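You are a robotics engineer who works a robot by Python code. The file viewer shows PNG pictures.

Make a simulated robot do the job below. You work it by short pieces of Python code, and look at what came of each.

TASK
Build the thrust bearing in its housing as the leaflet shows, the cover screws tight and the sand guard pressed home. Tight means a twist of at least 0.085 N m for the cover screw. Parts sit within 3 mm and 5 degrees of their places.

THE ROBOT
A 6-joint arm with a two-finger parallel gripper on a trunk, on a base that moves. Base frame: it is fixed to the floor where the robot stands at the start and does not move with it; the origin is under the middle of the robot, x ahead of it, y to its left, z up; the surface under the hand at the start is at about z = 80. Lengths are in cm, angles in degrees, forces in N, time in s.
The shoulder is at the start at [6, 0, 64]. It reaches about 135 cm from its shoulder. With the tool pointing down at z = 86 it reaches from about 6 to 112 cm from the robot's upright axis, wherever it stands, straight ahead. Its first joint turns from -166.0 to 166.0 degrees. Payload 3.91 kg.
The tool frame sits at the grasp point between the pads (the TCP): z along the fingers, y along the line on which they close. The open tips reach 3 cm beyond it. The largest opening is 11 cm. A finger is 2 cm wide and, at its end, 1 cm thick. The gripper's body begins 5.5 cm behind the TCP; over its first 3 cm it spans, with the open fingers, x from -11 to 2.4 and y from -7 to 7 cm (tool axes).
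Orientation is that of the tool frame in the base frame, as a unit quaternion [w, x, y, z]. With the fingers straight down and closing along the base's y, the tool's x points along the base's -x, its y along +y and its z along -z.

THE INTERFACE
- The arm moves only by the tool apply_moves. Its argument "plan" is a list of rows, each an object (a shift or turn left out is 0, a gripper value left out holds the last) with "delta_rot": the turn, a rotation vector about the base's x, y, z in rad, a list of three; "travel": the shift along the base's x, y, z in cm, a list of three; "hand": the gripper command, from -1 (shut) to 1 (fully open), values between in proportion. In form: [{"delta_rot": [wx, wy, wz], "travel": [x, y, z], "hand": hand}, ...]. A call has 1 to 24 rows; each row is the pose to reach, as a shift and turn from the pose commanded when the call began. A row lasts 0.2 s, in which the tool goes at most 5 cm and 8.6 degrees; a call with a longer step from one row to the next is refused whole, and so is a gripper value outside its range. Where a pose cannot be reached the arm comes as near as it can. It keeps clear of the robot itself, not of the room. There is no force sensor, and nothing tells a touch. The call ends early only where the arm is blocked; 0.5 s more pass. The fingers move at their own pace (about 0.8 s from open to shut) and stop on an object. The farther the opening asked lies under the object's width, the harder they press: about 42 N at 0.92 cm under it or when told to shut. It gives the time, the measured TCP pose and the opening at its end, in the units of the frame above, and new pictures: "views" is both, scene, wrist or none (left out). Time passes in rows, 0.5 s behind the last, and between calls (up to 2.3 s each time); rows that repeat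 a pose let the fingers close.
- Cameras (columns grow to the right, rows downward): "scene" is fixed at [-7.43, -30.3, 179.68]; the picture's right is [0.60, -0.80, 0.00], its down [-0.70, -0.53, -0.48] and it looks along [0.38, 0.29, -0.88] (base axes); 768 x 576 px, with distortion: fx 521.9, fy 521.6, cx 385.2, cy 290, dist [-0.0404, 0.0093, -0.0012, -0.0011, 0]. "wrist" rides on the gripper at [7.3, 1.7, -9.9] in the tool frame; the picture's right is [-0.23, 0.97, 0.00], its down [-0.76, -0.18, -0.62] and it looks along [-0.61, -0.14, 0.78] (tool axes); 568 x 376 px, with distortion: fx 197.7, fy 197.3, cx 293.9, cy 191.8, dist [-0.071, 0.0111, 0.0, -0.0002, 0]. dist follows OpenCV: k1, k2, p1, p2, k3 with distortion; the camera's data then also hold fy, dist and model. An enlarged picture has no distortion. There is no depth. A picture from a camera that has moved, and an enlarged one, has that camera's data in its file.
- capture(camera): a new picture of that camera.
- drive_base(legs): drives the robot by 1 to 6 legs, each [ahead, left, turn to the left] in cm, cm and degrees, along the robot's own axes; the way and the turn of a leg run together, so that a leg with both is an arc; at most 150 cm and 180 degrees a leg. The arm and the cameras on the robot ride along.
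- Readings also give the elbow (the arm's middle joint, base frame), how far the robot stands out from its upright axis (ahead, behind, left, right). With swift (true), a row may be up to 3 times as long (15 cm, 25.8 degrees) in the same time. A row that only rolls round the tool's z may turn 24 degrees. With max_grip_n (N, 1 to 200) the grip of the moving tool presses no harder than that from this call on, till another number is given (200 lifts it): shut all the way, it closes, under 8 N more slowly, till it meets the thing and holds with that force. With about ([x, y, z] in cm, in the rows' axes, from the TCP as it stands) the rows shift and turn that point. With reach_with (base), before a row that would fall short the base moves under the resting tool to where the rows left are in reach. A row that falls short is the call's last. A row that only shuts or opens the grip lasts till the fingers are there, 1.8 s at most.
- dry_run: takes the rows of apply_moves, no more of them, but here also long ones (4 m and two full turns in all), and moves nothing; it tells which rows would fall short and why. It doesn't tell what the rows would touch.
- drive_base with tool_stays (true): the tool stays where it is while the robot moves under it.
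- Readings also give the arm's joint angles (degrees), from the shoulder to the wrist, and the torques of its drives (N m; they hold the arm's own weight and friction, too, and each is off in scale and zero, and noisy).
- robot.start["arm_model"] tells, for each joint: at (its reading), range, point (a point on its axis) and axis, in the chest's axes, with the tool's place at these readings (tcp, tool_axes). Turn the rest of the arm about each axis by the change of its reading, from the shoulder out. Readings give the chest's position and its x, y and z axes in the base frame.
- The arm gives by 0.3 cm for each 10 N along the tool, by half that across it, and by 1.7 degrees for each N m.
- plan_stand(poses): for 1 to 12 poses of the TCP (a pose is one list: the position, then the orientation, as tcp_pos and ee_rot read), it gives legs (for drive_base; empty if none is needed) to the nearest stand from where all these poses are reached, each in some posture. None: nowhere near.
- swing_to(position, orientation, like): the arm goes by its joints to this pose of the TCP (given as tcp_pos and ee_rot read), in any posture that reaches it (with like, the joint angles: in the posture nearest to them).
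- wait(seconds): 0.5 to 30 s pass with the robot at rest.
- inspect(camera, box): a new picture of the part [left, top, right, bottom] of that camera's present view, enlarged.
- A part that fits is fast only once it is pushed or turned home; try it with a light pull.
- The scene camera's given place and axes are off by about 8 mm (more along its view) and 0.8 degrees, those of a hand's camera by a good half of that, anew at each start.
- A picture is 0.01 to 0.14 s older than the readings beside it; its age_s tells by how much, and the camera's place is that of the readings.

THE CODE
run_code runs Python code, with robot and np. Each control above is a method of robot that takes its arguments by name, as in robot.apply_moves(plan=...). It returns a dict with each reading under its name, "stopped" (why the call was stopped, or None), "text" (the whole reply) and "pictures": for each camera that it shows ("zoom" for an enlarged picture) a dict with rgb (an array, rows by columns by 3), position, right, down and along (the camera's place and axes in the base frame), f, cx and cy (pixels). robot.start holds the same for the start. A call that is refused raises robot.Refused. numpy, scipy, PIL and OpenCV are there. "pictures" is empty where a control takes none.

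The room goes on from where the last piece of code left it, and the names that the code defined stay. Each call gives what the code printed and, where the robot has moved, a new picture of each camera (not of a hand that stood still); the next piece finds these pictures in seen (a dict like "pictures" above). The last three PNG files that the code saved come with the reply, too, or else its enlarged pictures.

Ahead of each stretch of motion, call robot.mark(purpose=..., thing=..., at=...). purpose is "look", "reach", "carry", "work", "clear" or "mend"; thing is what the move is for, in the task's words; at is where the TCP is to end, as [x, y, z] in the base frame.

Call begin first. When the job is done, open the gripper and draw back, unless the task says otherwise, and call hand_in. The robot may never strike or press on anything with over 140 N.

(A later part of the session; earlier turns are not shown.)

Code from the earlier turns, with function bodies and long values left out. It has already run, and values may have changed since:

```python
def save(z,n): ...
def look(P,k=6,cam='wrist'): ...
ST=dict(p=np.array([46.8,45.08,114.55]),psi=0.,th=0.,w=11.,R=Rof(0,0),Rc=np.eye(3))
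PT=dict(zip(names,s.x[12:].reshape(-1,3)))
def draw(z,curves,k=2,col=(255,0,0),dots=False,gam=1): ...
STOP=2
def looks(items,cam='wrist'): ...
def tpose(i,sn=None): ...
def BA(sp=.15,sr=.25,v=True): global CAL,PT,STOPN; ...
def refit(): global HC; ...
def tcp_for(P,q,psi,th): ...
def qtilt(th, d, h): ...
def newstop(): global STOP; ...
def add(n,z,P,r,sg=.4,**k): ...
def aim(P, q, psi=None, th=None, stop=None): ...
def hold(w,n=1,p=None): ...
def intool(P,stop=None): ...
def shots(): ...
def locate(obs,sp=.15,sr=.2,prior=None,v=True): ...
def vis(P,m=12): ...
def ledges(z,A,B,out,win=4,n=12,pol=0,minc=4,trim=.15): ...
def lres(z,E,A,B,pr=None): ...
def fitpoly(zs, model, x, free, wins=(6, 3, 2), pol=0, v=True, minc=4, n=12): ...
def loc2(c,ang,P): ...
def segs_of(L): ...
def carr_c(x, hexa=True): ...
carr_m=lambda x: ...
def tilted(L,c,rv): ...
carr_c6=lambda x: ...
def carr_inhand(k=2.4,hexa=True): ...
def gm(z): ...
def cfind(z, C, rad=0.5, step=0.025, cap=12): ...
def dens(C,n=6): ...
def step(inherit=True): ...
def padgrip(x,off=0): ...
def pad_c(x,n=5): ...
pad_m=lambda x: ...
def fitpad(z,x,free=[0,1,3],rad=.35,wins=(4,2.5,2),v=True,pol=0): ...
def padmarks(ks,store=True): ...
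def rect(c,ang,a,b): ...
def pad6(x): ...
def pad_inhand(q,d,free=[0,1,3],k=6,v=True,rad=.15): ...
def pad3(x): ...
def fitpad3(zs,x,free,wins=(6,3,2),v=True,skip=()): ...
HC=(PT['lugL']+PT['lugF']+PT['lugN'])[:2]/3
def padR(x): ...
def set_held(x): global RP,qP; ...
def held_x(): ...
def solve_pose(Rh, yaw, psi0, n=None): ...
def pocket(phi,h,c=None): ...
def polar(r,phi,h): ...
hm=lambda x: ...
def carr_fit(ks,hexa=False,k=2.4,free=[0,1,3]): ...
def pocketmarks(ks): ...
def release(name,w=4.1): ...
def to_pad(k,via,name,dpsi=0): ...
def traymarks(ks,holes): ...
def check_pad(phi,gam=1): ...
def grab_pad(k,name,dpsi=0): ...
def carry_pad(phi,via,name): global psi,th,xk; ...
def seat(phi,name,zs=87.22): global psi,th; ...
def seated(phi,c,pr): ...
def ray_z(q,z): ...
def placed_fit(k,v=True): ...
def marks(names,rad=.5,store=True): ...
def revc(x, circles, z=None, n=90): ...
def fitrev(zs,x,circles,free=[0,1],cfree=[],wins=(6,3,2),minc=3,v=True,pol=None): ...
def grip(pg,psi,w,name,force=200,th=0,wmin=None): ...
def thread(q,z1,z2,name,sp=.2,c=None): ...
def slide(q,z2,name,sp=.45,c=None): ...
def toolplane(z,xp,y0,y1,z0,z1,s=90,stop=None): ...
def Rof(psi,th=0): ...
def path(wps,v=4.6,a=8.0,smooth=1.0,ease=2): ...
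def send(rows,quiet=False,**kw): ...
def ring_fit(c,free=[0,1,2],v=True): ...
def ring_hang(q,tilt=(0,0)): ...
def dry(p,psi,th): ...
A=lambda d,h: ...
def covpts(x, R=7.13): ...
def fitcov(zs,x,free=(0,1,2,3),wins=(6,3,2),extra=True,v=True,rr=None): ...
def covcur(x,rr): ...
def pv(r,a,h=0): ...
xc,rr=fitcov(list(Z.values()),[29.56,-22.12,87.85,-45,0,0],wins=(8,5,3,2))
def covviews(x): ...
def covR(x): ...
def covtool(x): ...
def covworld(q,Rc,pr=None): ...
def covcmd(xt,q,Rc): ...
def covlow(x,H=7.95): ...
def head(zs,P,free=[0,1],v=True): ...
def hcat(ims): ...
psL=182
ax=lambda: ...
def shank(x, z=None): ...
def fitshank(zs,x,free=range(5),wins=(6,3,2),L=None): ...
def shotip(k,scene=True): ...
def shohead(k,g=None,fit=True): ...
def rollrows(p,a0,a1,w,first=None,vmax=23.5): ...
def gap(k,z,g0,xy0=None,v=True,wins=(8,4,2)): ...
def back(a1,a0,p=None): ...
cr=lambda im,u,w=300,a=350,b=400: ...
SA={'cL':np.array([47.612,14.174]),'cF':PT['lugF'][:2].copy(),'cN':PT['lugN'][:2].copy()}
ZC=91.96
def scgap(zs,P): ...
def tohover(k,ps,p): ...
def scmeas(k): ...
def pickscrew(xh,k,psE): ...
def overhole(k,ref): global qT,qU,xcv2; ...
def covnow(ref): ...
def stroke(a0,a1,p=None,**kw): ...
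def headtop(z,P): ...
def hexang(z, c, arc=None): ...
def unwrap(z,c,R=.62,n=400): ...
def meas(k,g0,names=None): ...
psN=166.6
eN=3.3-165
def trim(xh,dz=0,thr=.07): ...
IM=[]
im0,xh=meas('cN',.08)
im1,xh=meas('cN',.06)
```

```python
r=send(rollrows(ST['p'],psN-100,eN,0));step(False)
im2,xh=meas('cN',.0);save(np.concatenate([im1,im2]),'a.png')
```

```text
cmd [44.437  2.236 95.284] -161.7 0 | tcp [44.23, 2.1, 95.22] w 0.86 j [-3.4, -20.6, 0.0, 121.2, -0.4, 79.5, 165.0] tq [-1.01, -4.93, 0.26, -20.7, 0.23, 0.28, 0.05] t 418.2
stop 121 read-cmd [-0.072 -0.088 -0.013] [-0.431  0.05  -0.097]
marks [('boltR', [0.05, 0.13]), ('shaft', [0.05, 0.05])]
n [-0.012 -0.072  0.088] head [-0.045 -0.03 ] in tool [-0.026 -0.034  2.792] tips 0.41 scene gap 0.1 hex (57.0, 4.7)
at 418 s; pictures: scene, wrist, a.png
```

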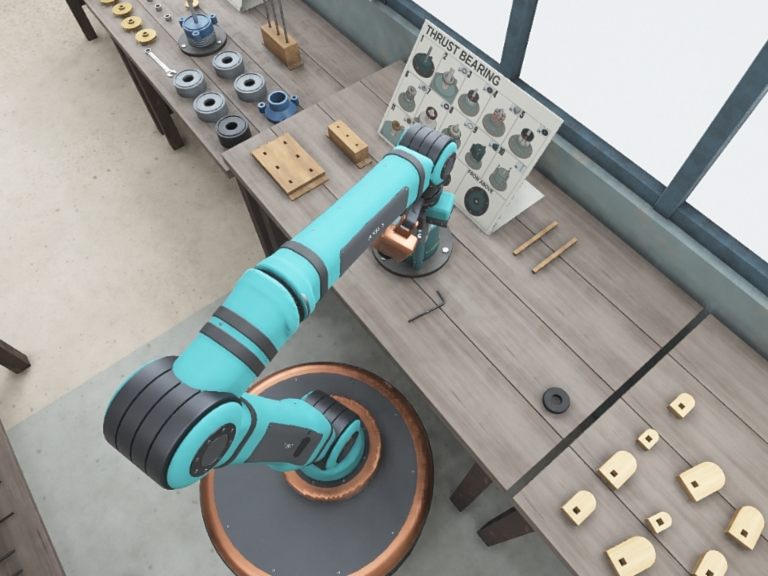

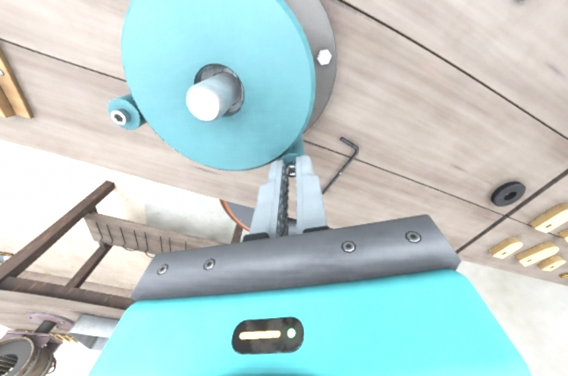

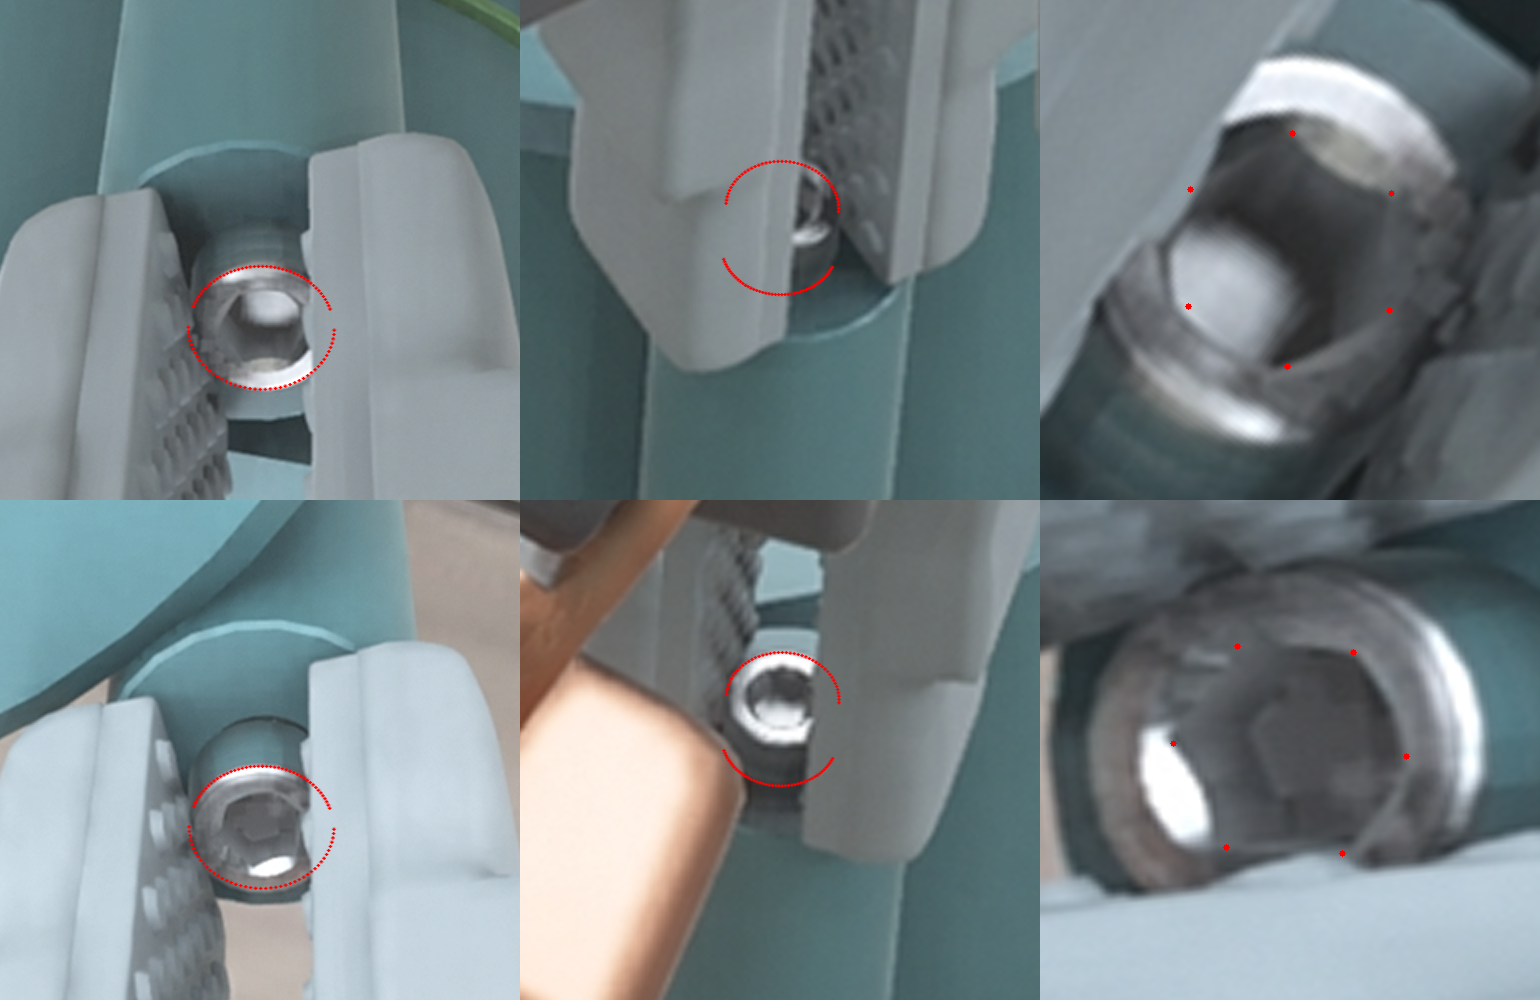

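```python
back(eN,eN+150,ST['p']-[0,0,.08])
im1,xh=meas('cN',0.0)
stroke(eN+150,eN,trim(xh,thr=.1))
im3,xh=meas('cN',0.0);save(np.concatenate([im2,im1,im3]),'a.png')
```

```text
stop 122 read-cmd [-0.138 -0.171  0.105] [ 0.216  0.242 -0.125]
marks [('boltN', [0.15, -0.07]), ('rivS', [0.03, -0.2]), ('bush', [0.18, -0.1])]
n [-0.16   0.043 -0.021] head [0.013 0.017] in tool [-0.174 -0.023  2.603] tips 0.22 scene gap 0.05 hex (57.0, 4.9)
stop 123 read-cmd [-0.075  0.008 -0.031] [-0.22   0.081  0.161]
end of stroke: w 0.8 j7 164.7 tq [-1.05, -4.74, -0.07, -19.55, 0.04, 0.36, 0.04] z 95.31 None
marks [('boltR', [0.0, -0.02])]
n [-0.02   0.013 -0.001] head [-0.026 -0.021] in tool [-0.123 -0.022  2.623] tips 0.24 scene gap 0.07 hex (23.0, 7.2)
at 424 s; pictures: scene, wrist, a.png
```

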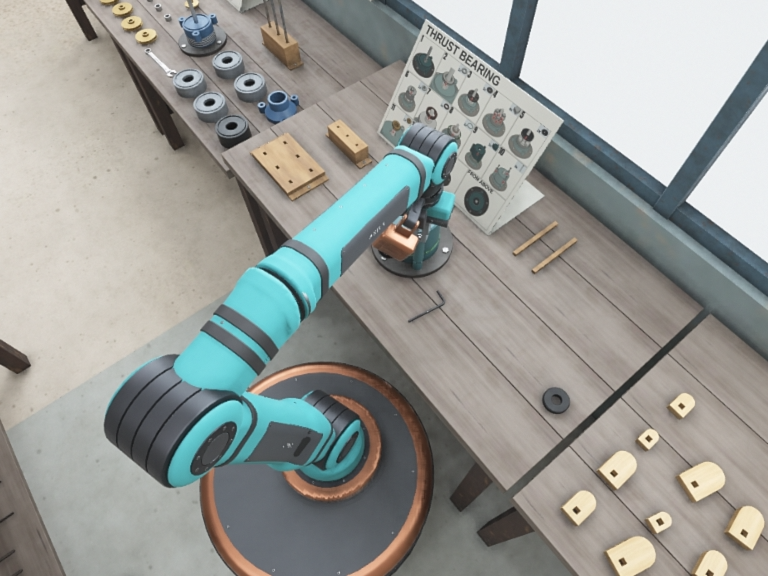

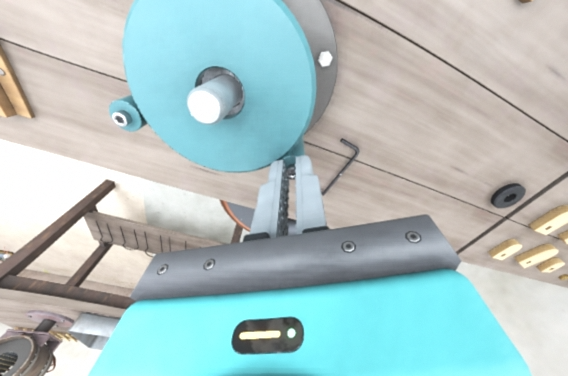

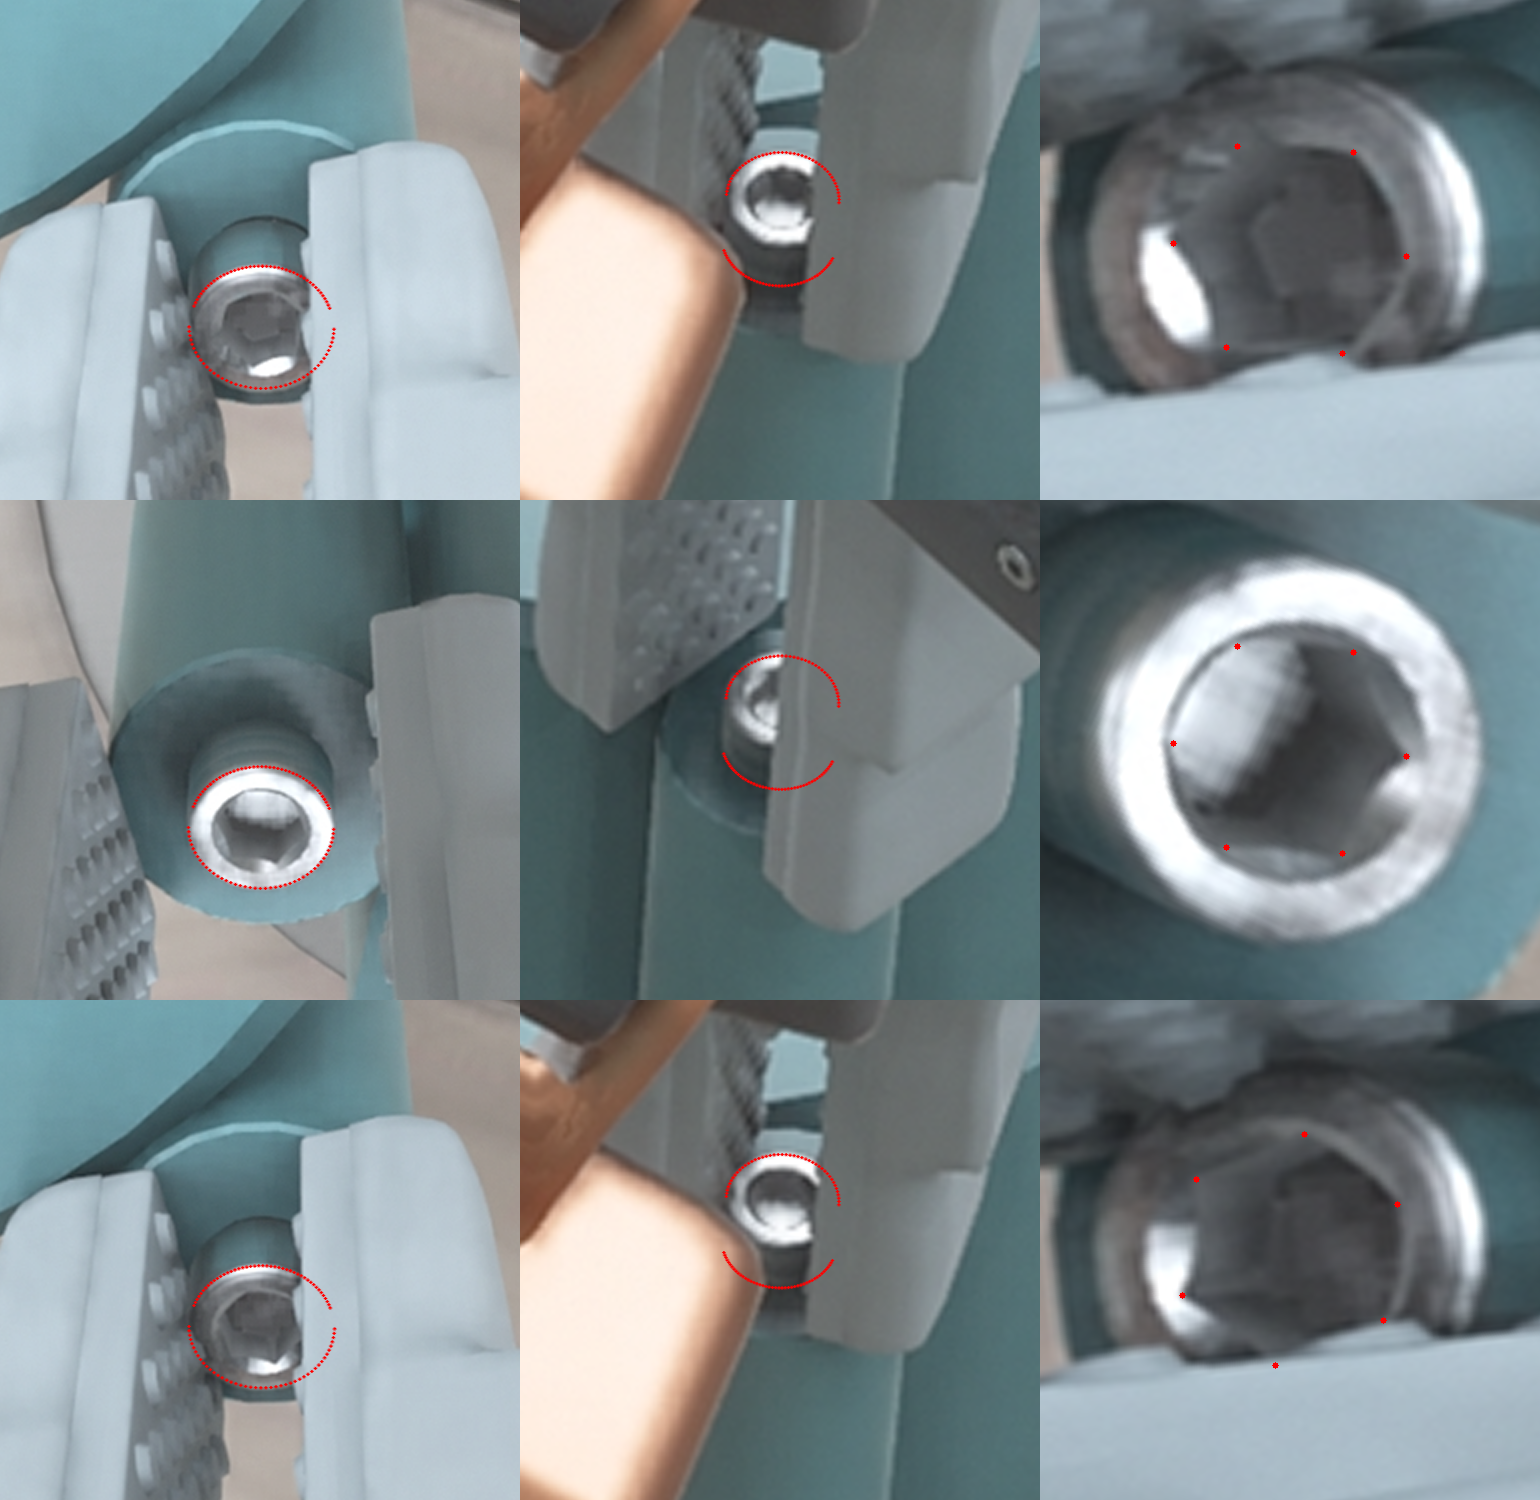

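```python
back(eN,eN+210,ST['p']+[.04,0,0])
im1,xh=meas('cN',-0.02)
stroke(eN+210,eN,trim(xh,thr=.1))
im4,xh=meas('cN',-0.02);save(np.concatenate([im3,im1,im4]),'a.png')
```

```text
stop 124 read-cmd [-0.293 -0.111  0.089] [-0.037  0.225  0.201]
marks [('boltN', [0.2, 0.0]), ('boltR', [0.18, -0.02])]
n [-0.194 -0.014  0.038] head [0.013 0.067] in tool [-0.108  0.03   2.682] tips 0.28 scene gap 0.01 hex (26.0, 4.4)
stop 125 read-cmd [-0.096 -0.021  0.01 ] [-0.25   0.012  0.069]
end of stroke: w 0.81 j7 165.0 tq [-1.07, -4.11, 0.3, -17.86, 0.15, -0.22, -0.07] z 95.25 None
marks [('boltR', [0.0, 0.05])]
n [-0.013 -0.048  0.007] head [-0.041 -0.047] in tool [-0.232 -0.027  2.651] tips 0.25 scene gap 0.07 hex (6.0, 5.2)
at 431 s; pictures: scene, wrist, a.png
```

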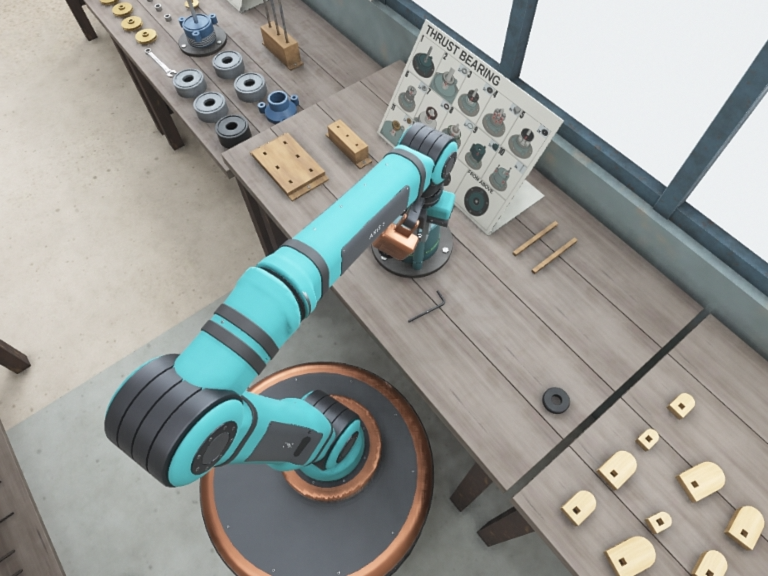

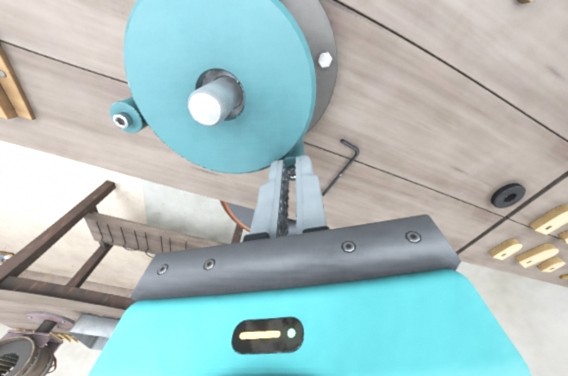

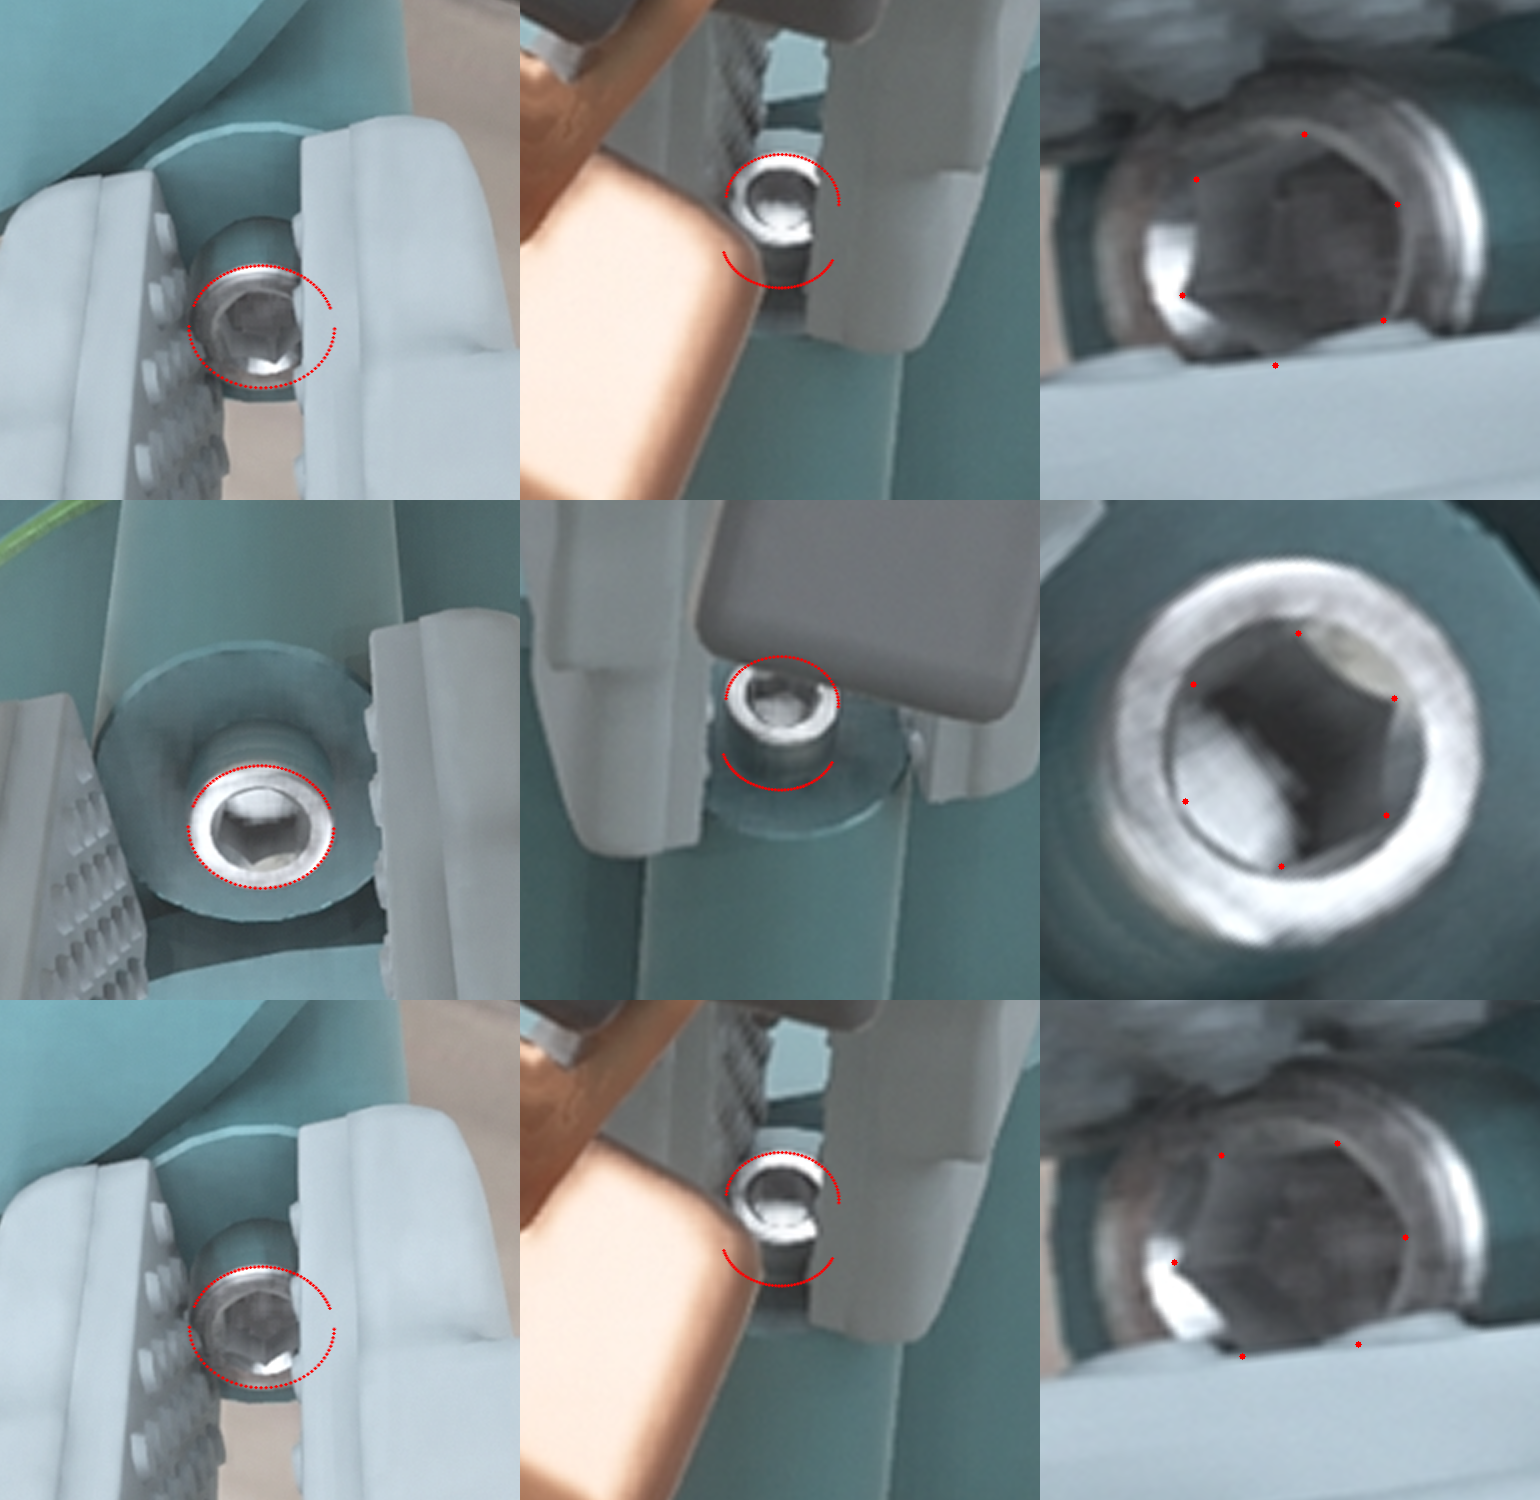

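```python
def hop(k,psE,via=None,dz=1.4,dn=(0,0,0),tips=.3):
    p=ST['p'].copy();ps=ST['psi']
    q=np.r_[SA[k],ZC+3+tips]+dn
    robot.mark(purpose='reach',thing='cover screw',at=[round(float(a),1) for a in q])
    send(hold(1.9,1),quiet=True)
    sg=np.sign(psE-ps);tot=abs(psE-ps)
    W=[(p+[0,0,dz],ps,0,1.9,.25)]+([(np.r_[via,p[2]+dz+.3],ps,0,1.9,.55)] if via is not None else [])+[(q+[0,0,dz*.8],ps,0,1.9,.55)]
    rows=path(W,smooth=.6,ease=1.2);n=len(rows)
    a=min(tot,8.2*n);A=ps+sg*a*np.arange(1,n+1)/n
    rows=[(r[0],float(x),0,1.9) for r,x in zip(rows,A)];cur=A[-1];rest=tot-a
    if rest>25:
        m=int(np.ceil((rest-16)/23.5));rows+=[(rows[-1][0],float(cur+sg*(rest-16)*(i+1)/m),0,1.9) for i in range(m)];cur=rows[-1][1]
    rest=abs(psE-cur);m=max(3,int(np.ceil(rest/8)));top=rows[-1][0]
    rows+=[(top+(q-top)*np.sin((i+1)/m*np.pi/2),float(cur+sg*rest*np.sin((i+1)/m*np.pi/2)**(1 if rest<=16 else 1)*1) if rest<=16 else float(cur+sg*rest*(i+1)/m),0,1.8) for i in range(m)]
    print(len(rows),np.abs(np.diff([r[1] for r in rows])).round(0));send(rows);step(False)
hop('cL',psL,via=HC+pv(6.6,165)[:2],dn=(.06,.02,0),tips=.36)
im1,xh=meas('cL',.09);save(im1,'a.png')
Zc=looks([(m,PT[m],6) for m in('cL','cF','cN') if vis(PT[m],6)]+[('c',np.r_[HC,92],3)])
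zsc=look(np.r_[HC,92]+[-2,-2,-2],6,'scene')
xc5,_=fitcov(list(Zc.values())+[zsc],np.r_[49.5,7.28,91.96,-14.6,0,.2],free=range(6),wins=(6,3,2),rr=rr,extra=False)
print(covpts(xc5));save(draw(zsc,[],2),'b.png')
```

```text
23 [ 8.  8.  8.  8.  8.  8.  8. 22. 22. 22. 22. 22. 22. 22. 22. 22. 22. 22. 22.  8.  6.  2.]
cmd [47.672 14.194 95.32 ] 182.0 0 | tcp [47.39, 14.1, 95.22] w 1.82 j [-18.8, -14.9, 0.0, 116.9, 0.0, 78.1, -163.1] tq [-0.16, -9.31, 0.06, -20.0, -0.14, 0.08, -0.05] t 436.7
stop 126 read-cmd [-0.021 -0.02   0.134] [-0.012  0.112 -0.241]
marks [('boltF', [0.05, 0.08]), ('rivP', [0.03, 0.05]), ('shaft', [-0.02, 0.0])]
n [-0.038 -0.071 -0.151] head [ 0.055 -0.047] in tool [ 0.039 -0.     2.499] tips 0.21 scene gap 0.09 hex (19.0, 3.8)
[ 49.578   7.31   91.996 -14.878   0.497  -0.141] [0.344 1.094 5.811 1.598] n [(0, 35), (1, 29), (6, 3), (4, 12), (5, 51), (6, 20), (0, 9), (1, 14), (4, 27), (5, 34), (6, 31), (7, 29), (0, 27), (1, 24), (2, 33), (3, 51), (4, 33), (5, 59), (6, 100), (7, 49)] med 0.32
[array([47.718, 14.193, 92.051]), array([56.469,  5.48 , 91.997]), array([44.547,  2.258, 91.939])]
at 437 s; pictures: scene, wrist, a.png, b.png
```

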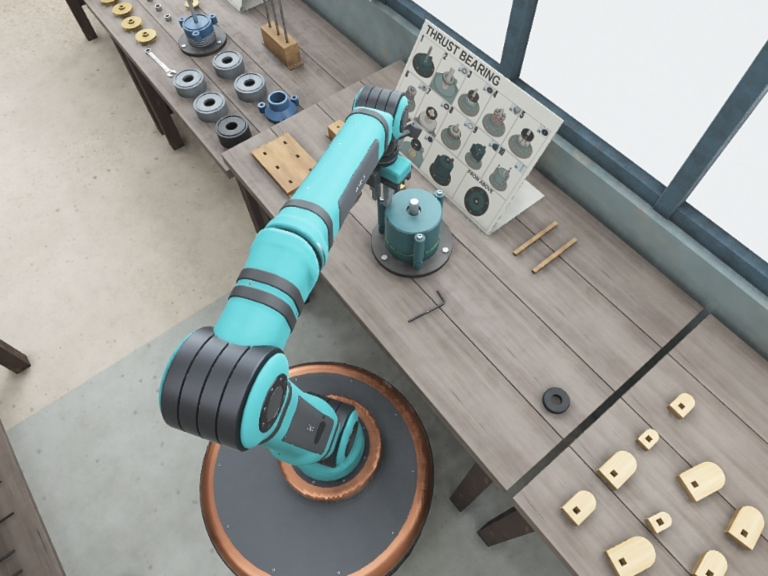

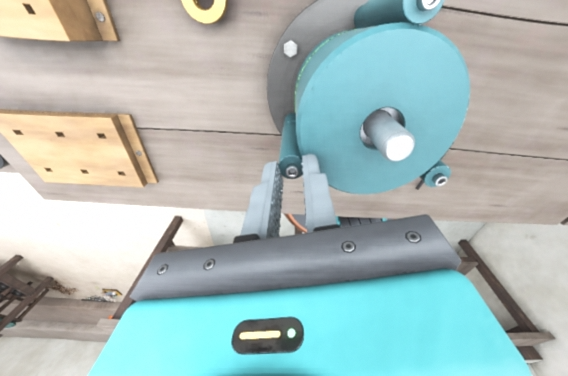

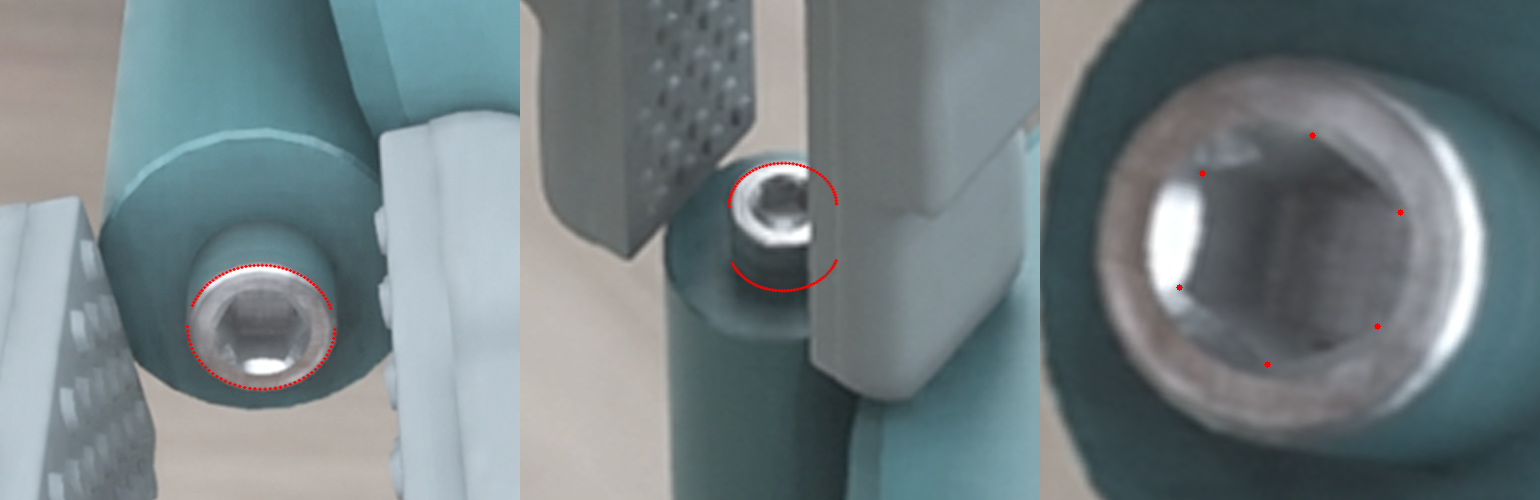

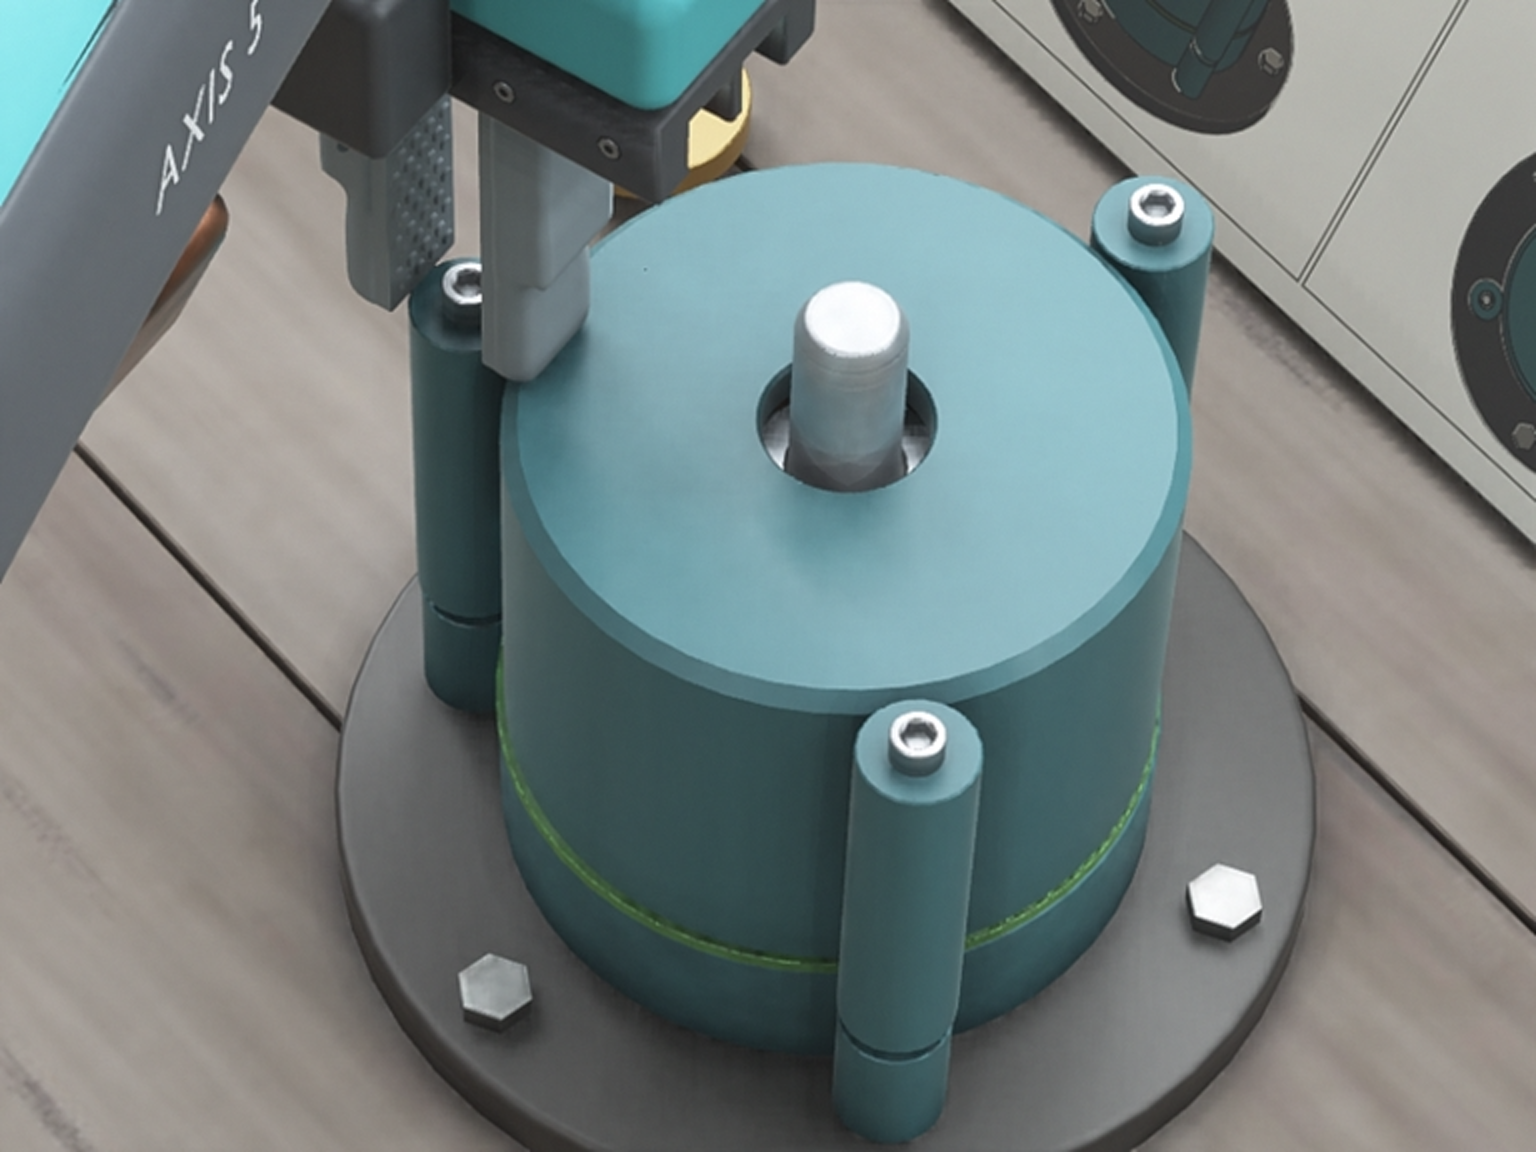

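```python
robot.mark(purpose='work',thing='cover screw',at=[47.6,14.2,95.3])
stroke(psL,-146,ST['p']+[0,0,.1])
im2,xh=meas('cL',.02);save(np.concatenate([im1,im2]),'a.png')
```

```text
stop 127 read-cmd [-0.247 -0.048 -0.029] [-0.202 -0.155  0.478]
end of stroke: w 0.78 j7 164.6 tq [-1.44, -8.96, 0.27, -19.58, 0.44, 0.24, 0.13] z 95.46 None
marks [('boltF', [-0.02, 0.03]), ('rivP', [0.2, 0.1]), ('shaft', [-0.05, -0.02])]
n [-0.044 -0.1   -0.126] head [ 0.067 -0.07 ] in tool [0.039 0.015 2.694] tips 0.33 scene gap 0.22 hex (34.0, 4.3)
at 441 s; pictures: scene, wrist, a.png
```

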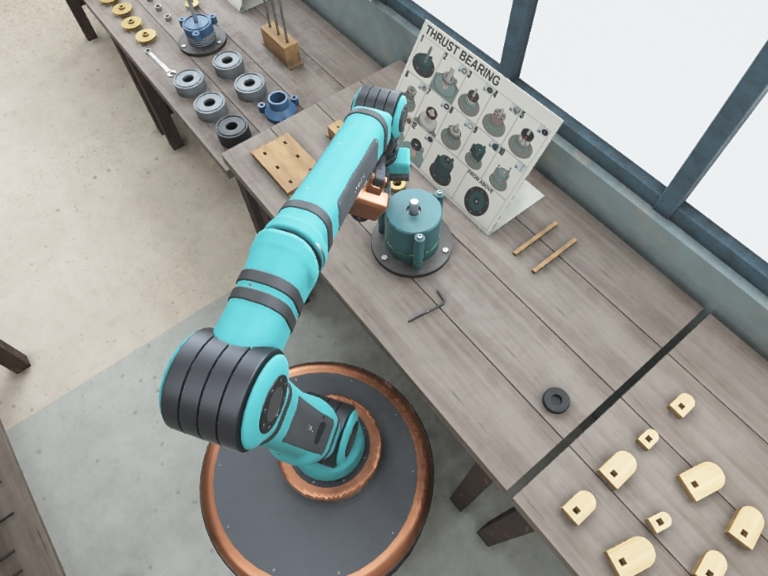

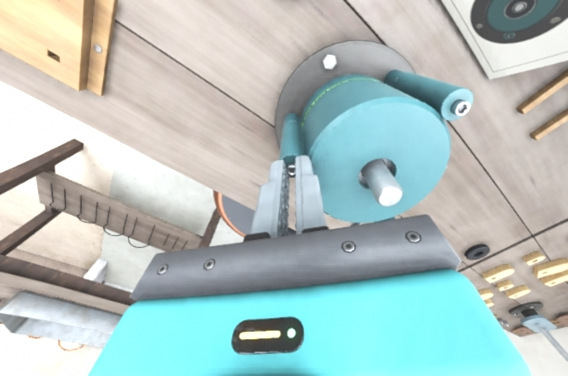

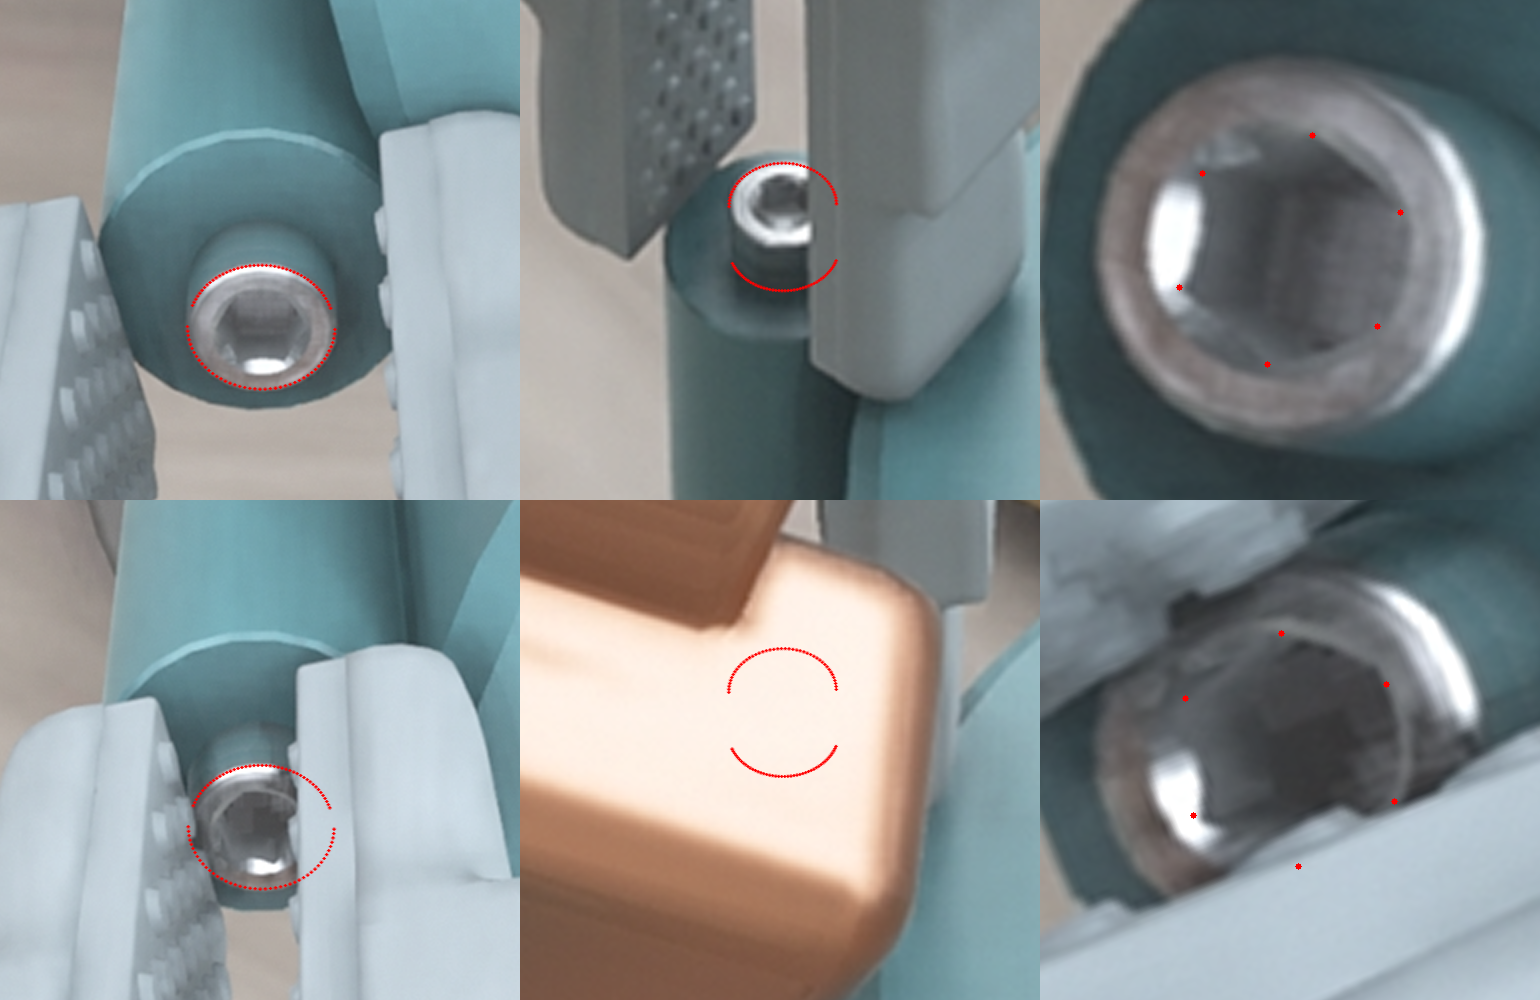

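```python
back(-146,-146+150,ST['p']-[0,0,.05])
im3,xh=meas('cL',0.02)
stroke(4,-146,trim(xh,thr=.1))
im4,xh=meas('cL',0.02);save(np.concatenate([im2,im3,im4]),'a.png')
```

```text
stop 128 read-cmd [-0.378 -0.159 -0.147] [ 0.335 -0.078 -0.111]
marks [('boltF', [-0.25, 0.1]), ('boltN', [0.15, -0.12]), ('rivS', [-0.02, -0.2]), ('rivP', [0.05, -0.22]), ('shaft', [0.3, -0.15]), ('bush', [0.1, -0.1])]
n [-0.199  0.061 -0.021] head [0.008 0.014] in tool [-0.13  -0.083  2.749] tips 0.39 scene gap 0.06 hex (42.0, 4.9)
stop 129 read-cmd [-0.099  0.017 -0.005] [-0.473  0.106  0.206]
end of stroke: w 0.75 j7 164.6 tq [-1.16, -6.58, 0.2, -18.39, 0.37, -0.39, 0.08] z 95.38 None
marks [('boltF', [0.13, 0.03]), ('rivP', [0.23, 0.08]), ('shaft', [0.08, -0.02])]
n [-0.154 -0.088 -0.119] head [ 0.05  -0.089] in tool [0.053 0.006 2.651] tips 0.29 scene gap -0.18 hex (36.0, 4.2)
at 453 s; pictures: scene, wrist, a.png
```

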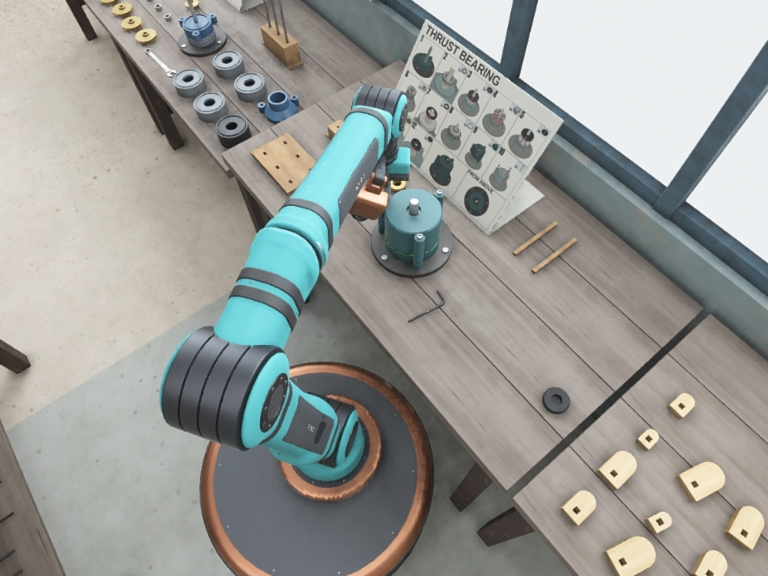

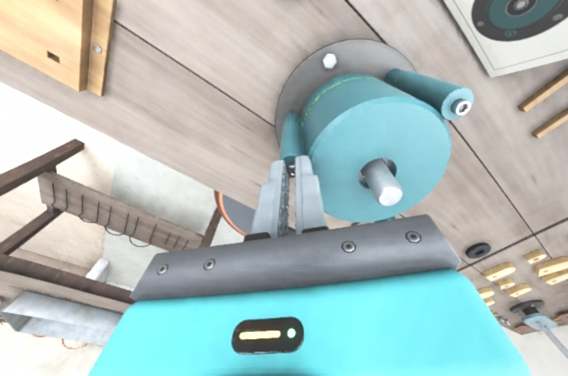

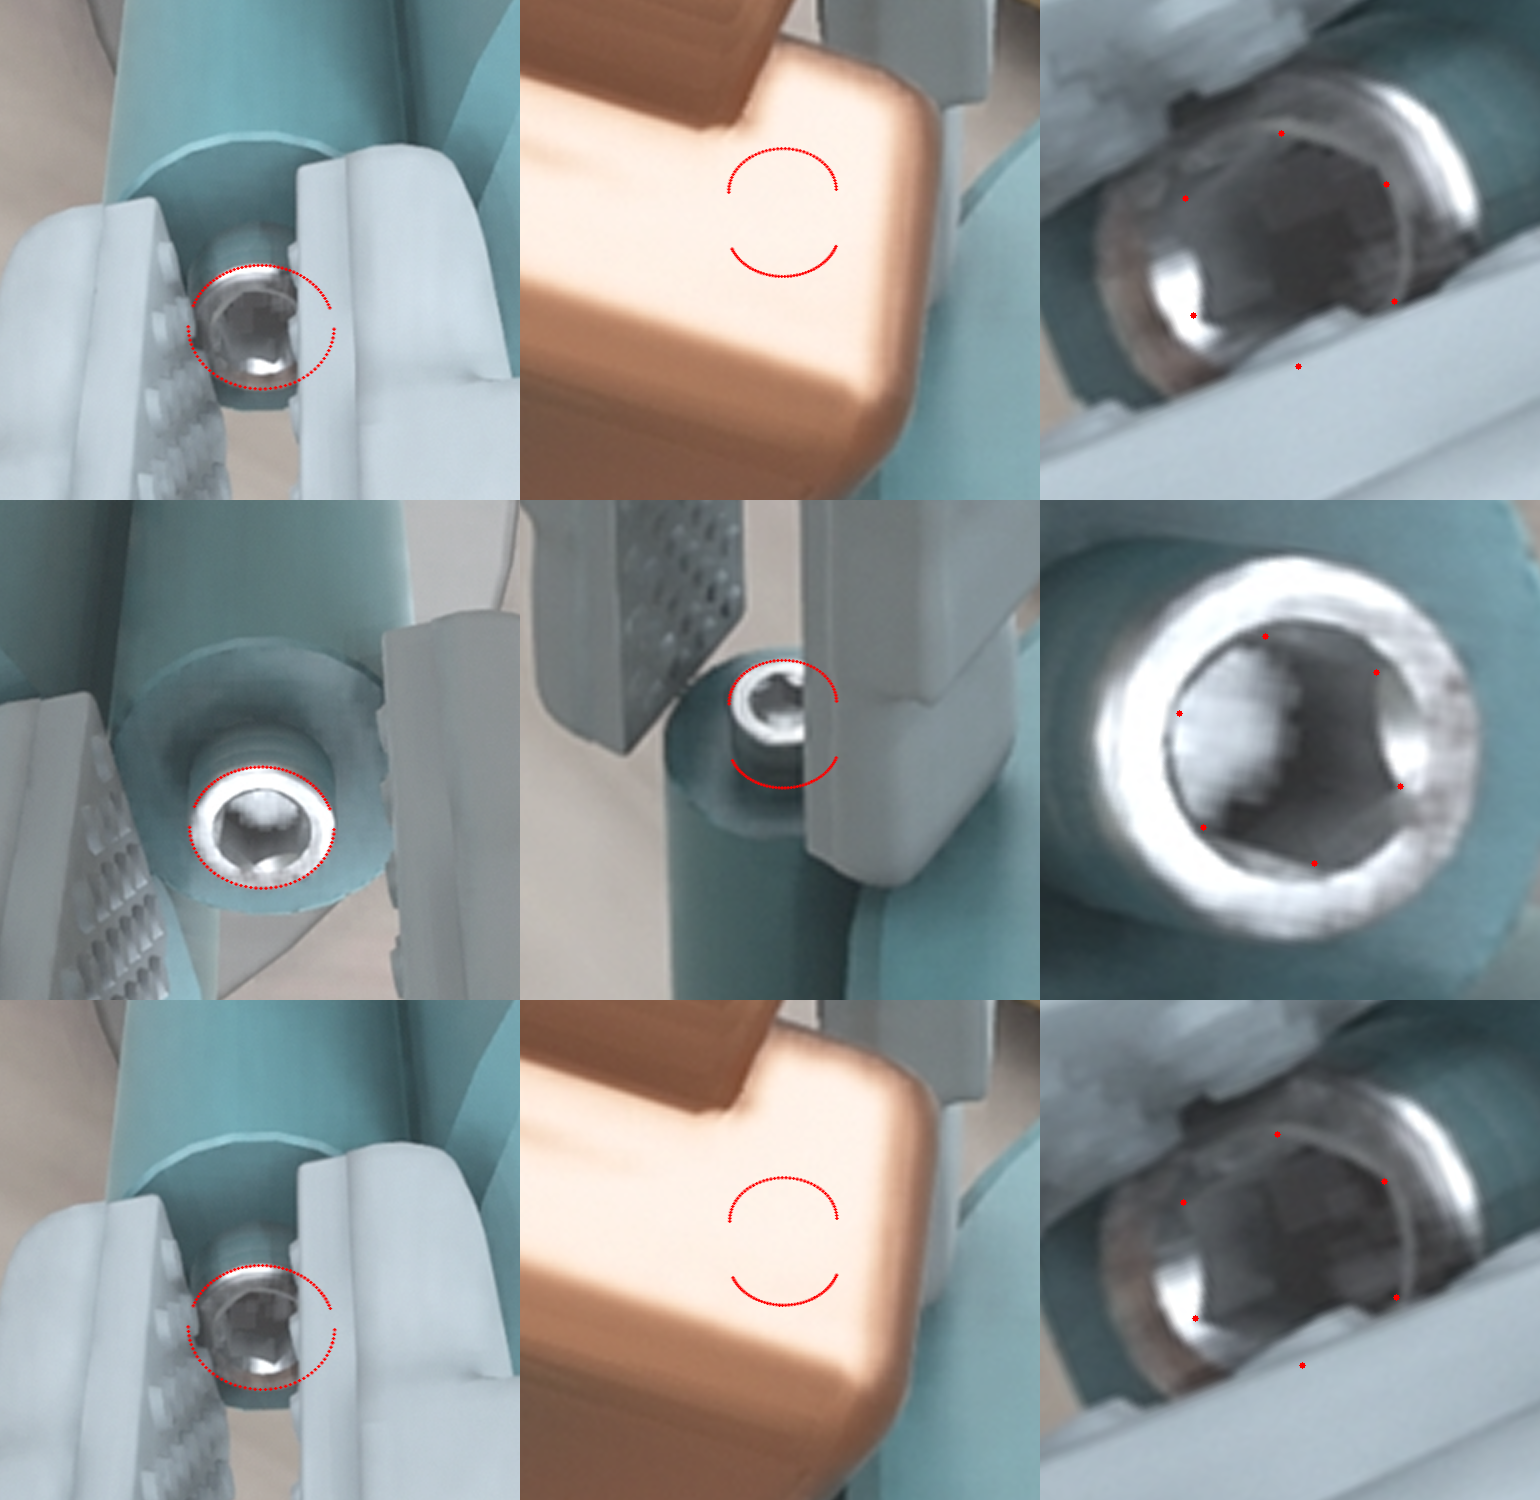

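```python
SA['cN']=np.array([44.445,2.2])
hop('cN',-56,via=HC+pv(6.6,165)[:2],dn=(.12,.03,0),tips=.3)
im1,xh=meas('cN',.04);save(im1,'a.png')
```

```text
12 [8. 8. 8. 8. 8. 8. 8. 6. 6. 6. 6.]
cmd [44.565  2.23  95.26 ] -56.0 0 | tcp [44.31, 2.14, 95.27] w 1.86 j [-3.3, -20.4, 0.0, 121.1, -0.1, 79.4, 59.0] tq [-0.38, -4.98, 0.34, -20.65, -0.15, -0.17, -0.1] t 457.0
stop 130 read-cmd [-0.292 -0.004 -0.032] [0.057 0.101 0.241]
marks [('boltN', [0.18, -0.07]), ('shaft', [0.2, -0.12]), ('bush', [0.25, -0.12])]
n [-0.132  0.086 -0.031] head [-0.029  0.03 ] in tool [-0.059 -0.061  2.609] tips 0.27 scene gap -0.1 hex (10.0, 5.9)
at 457 s; pictures: scene, wrist, a.png
```

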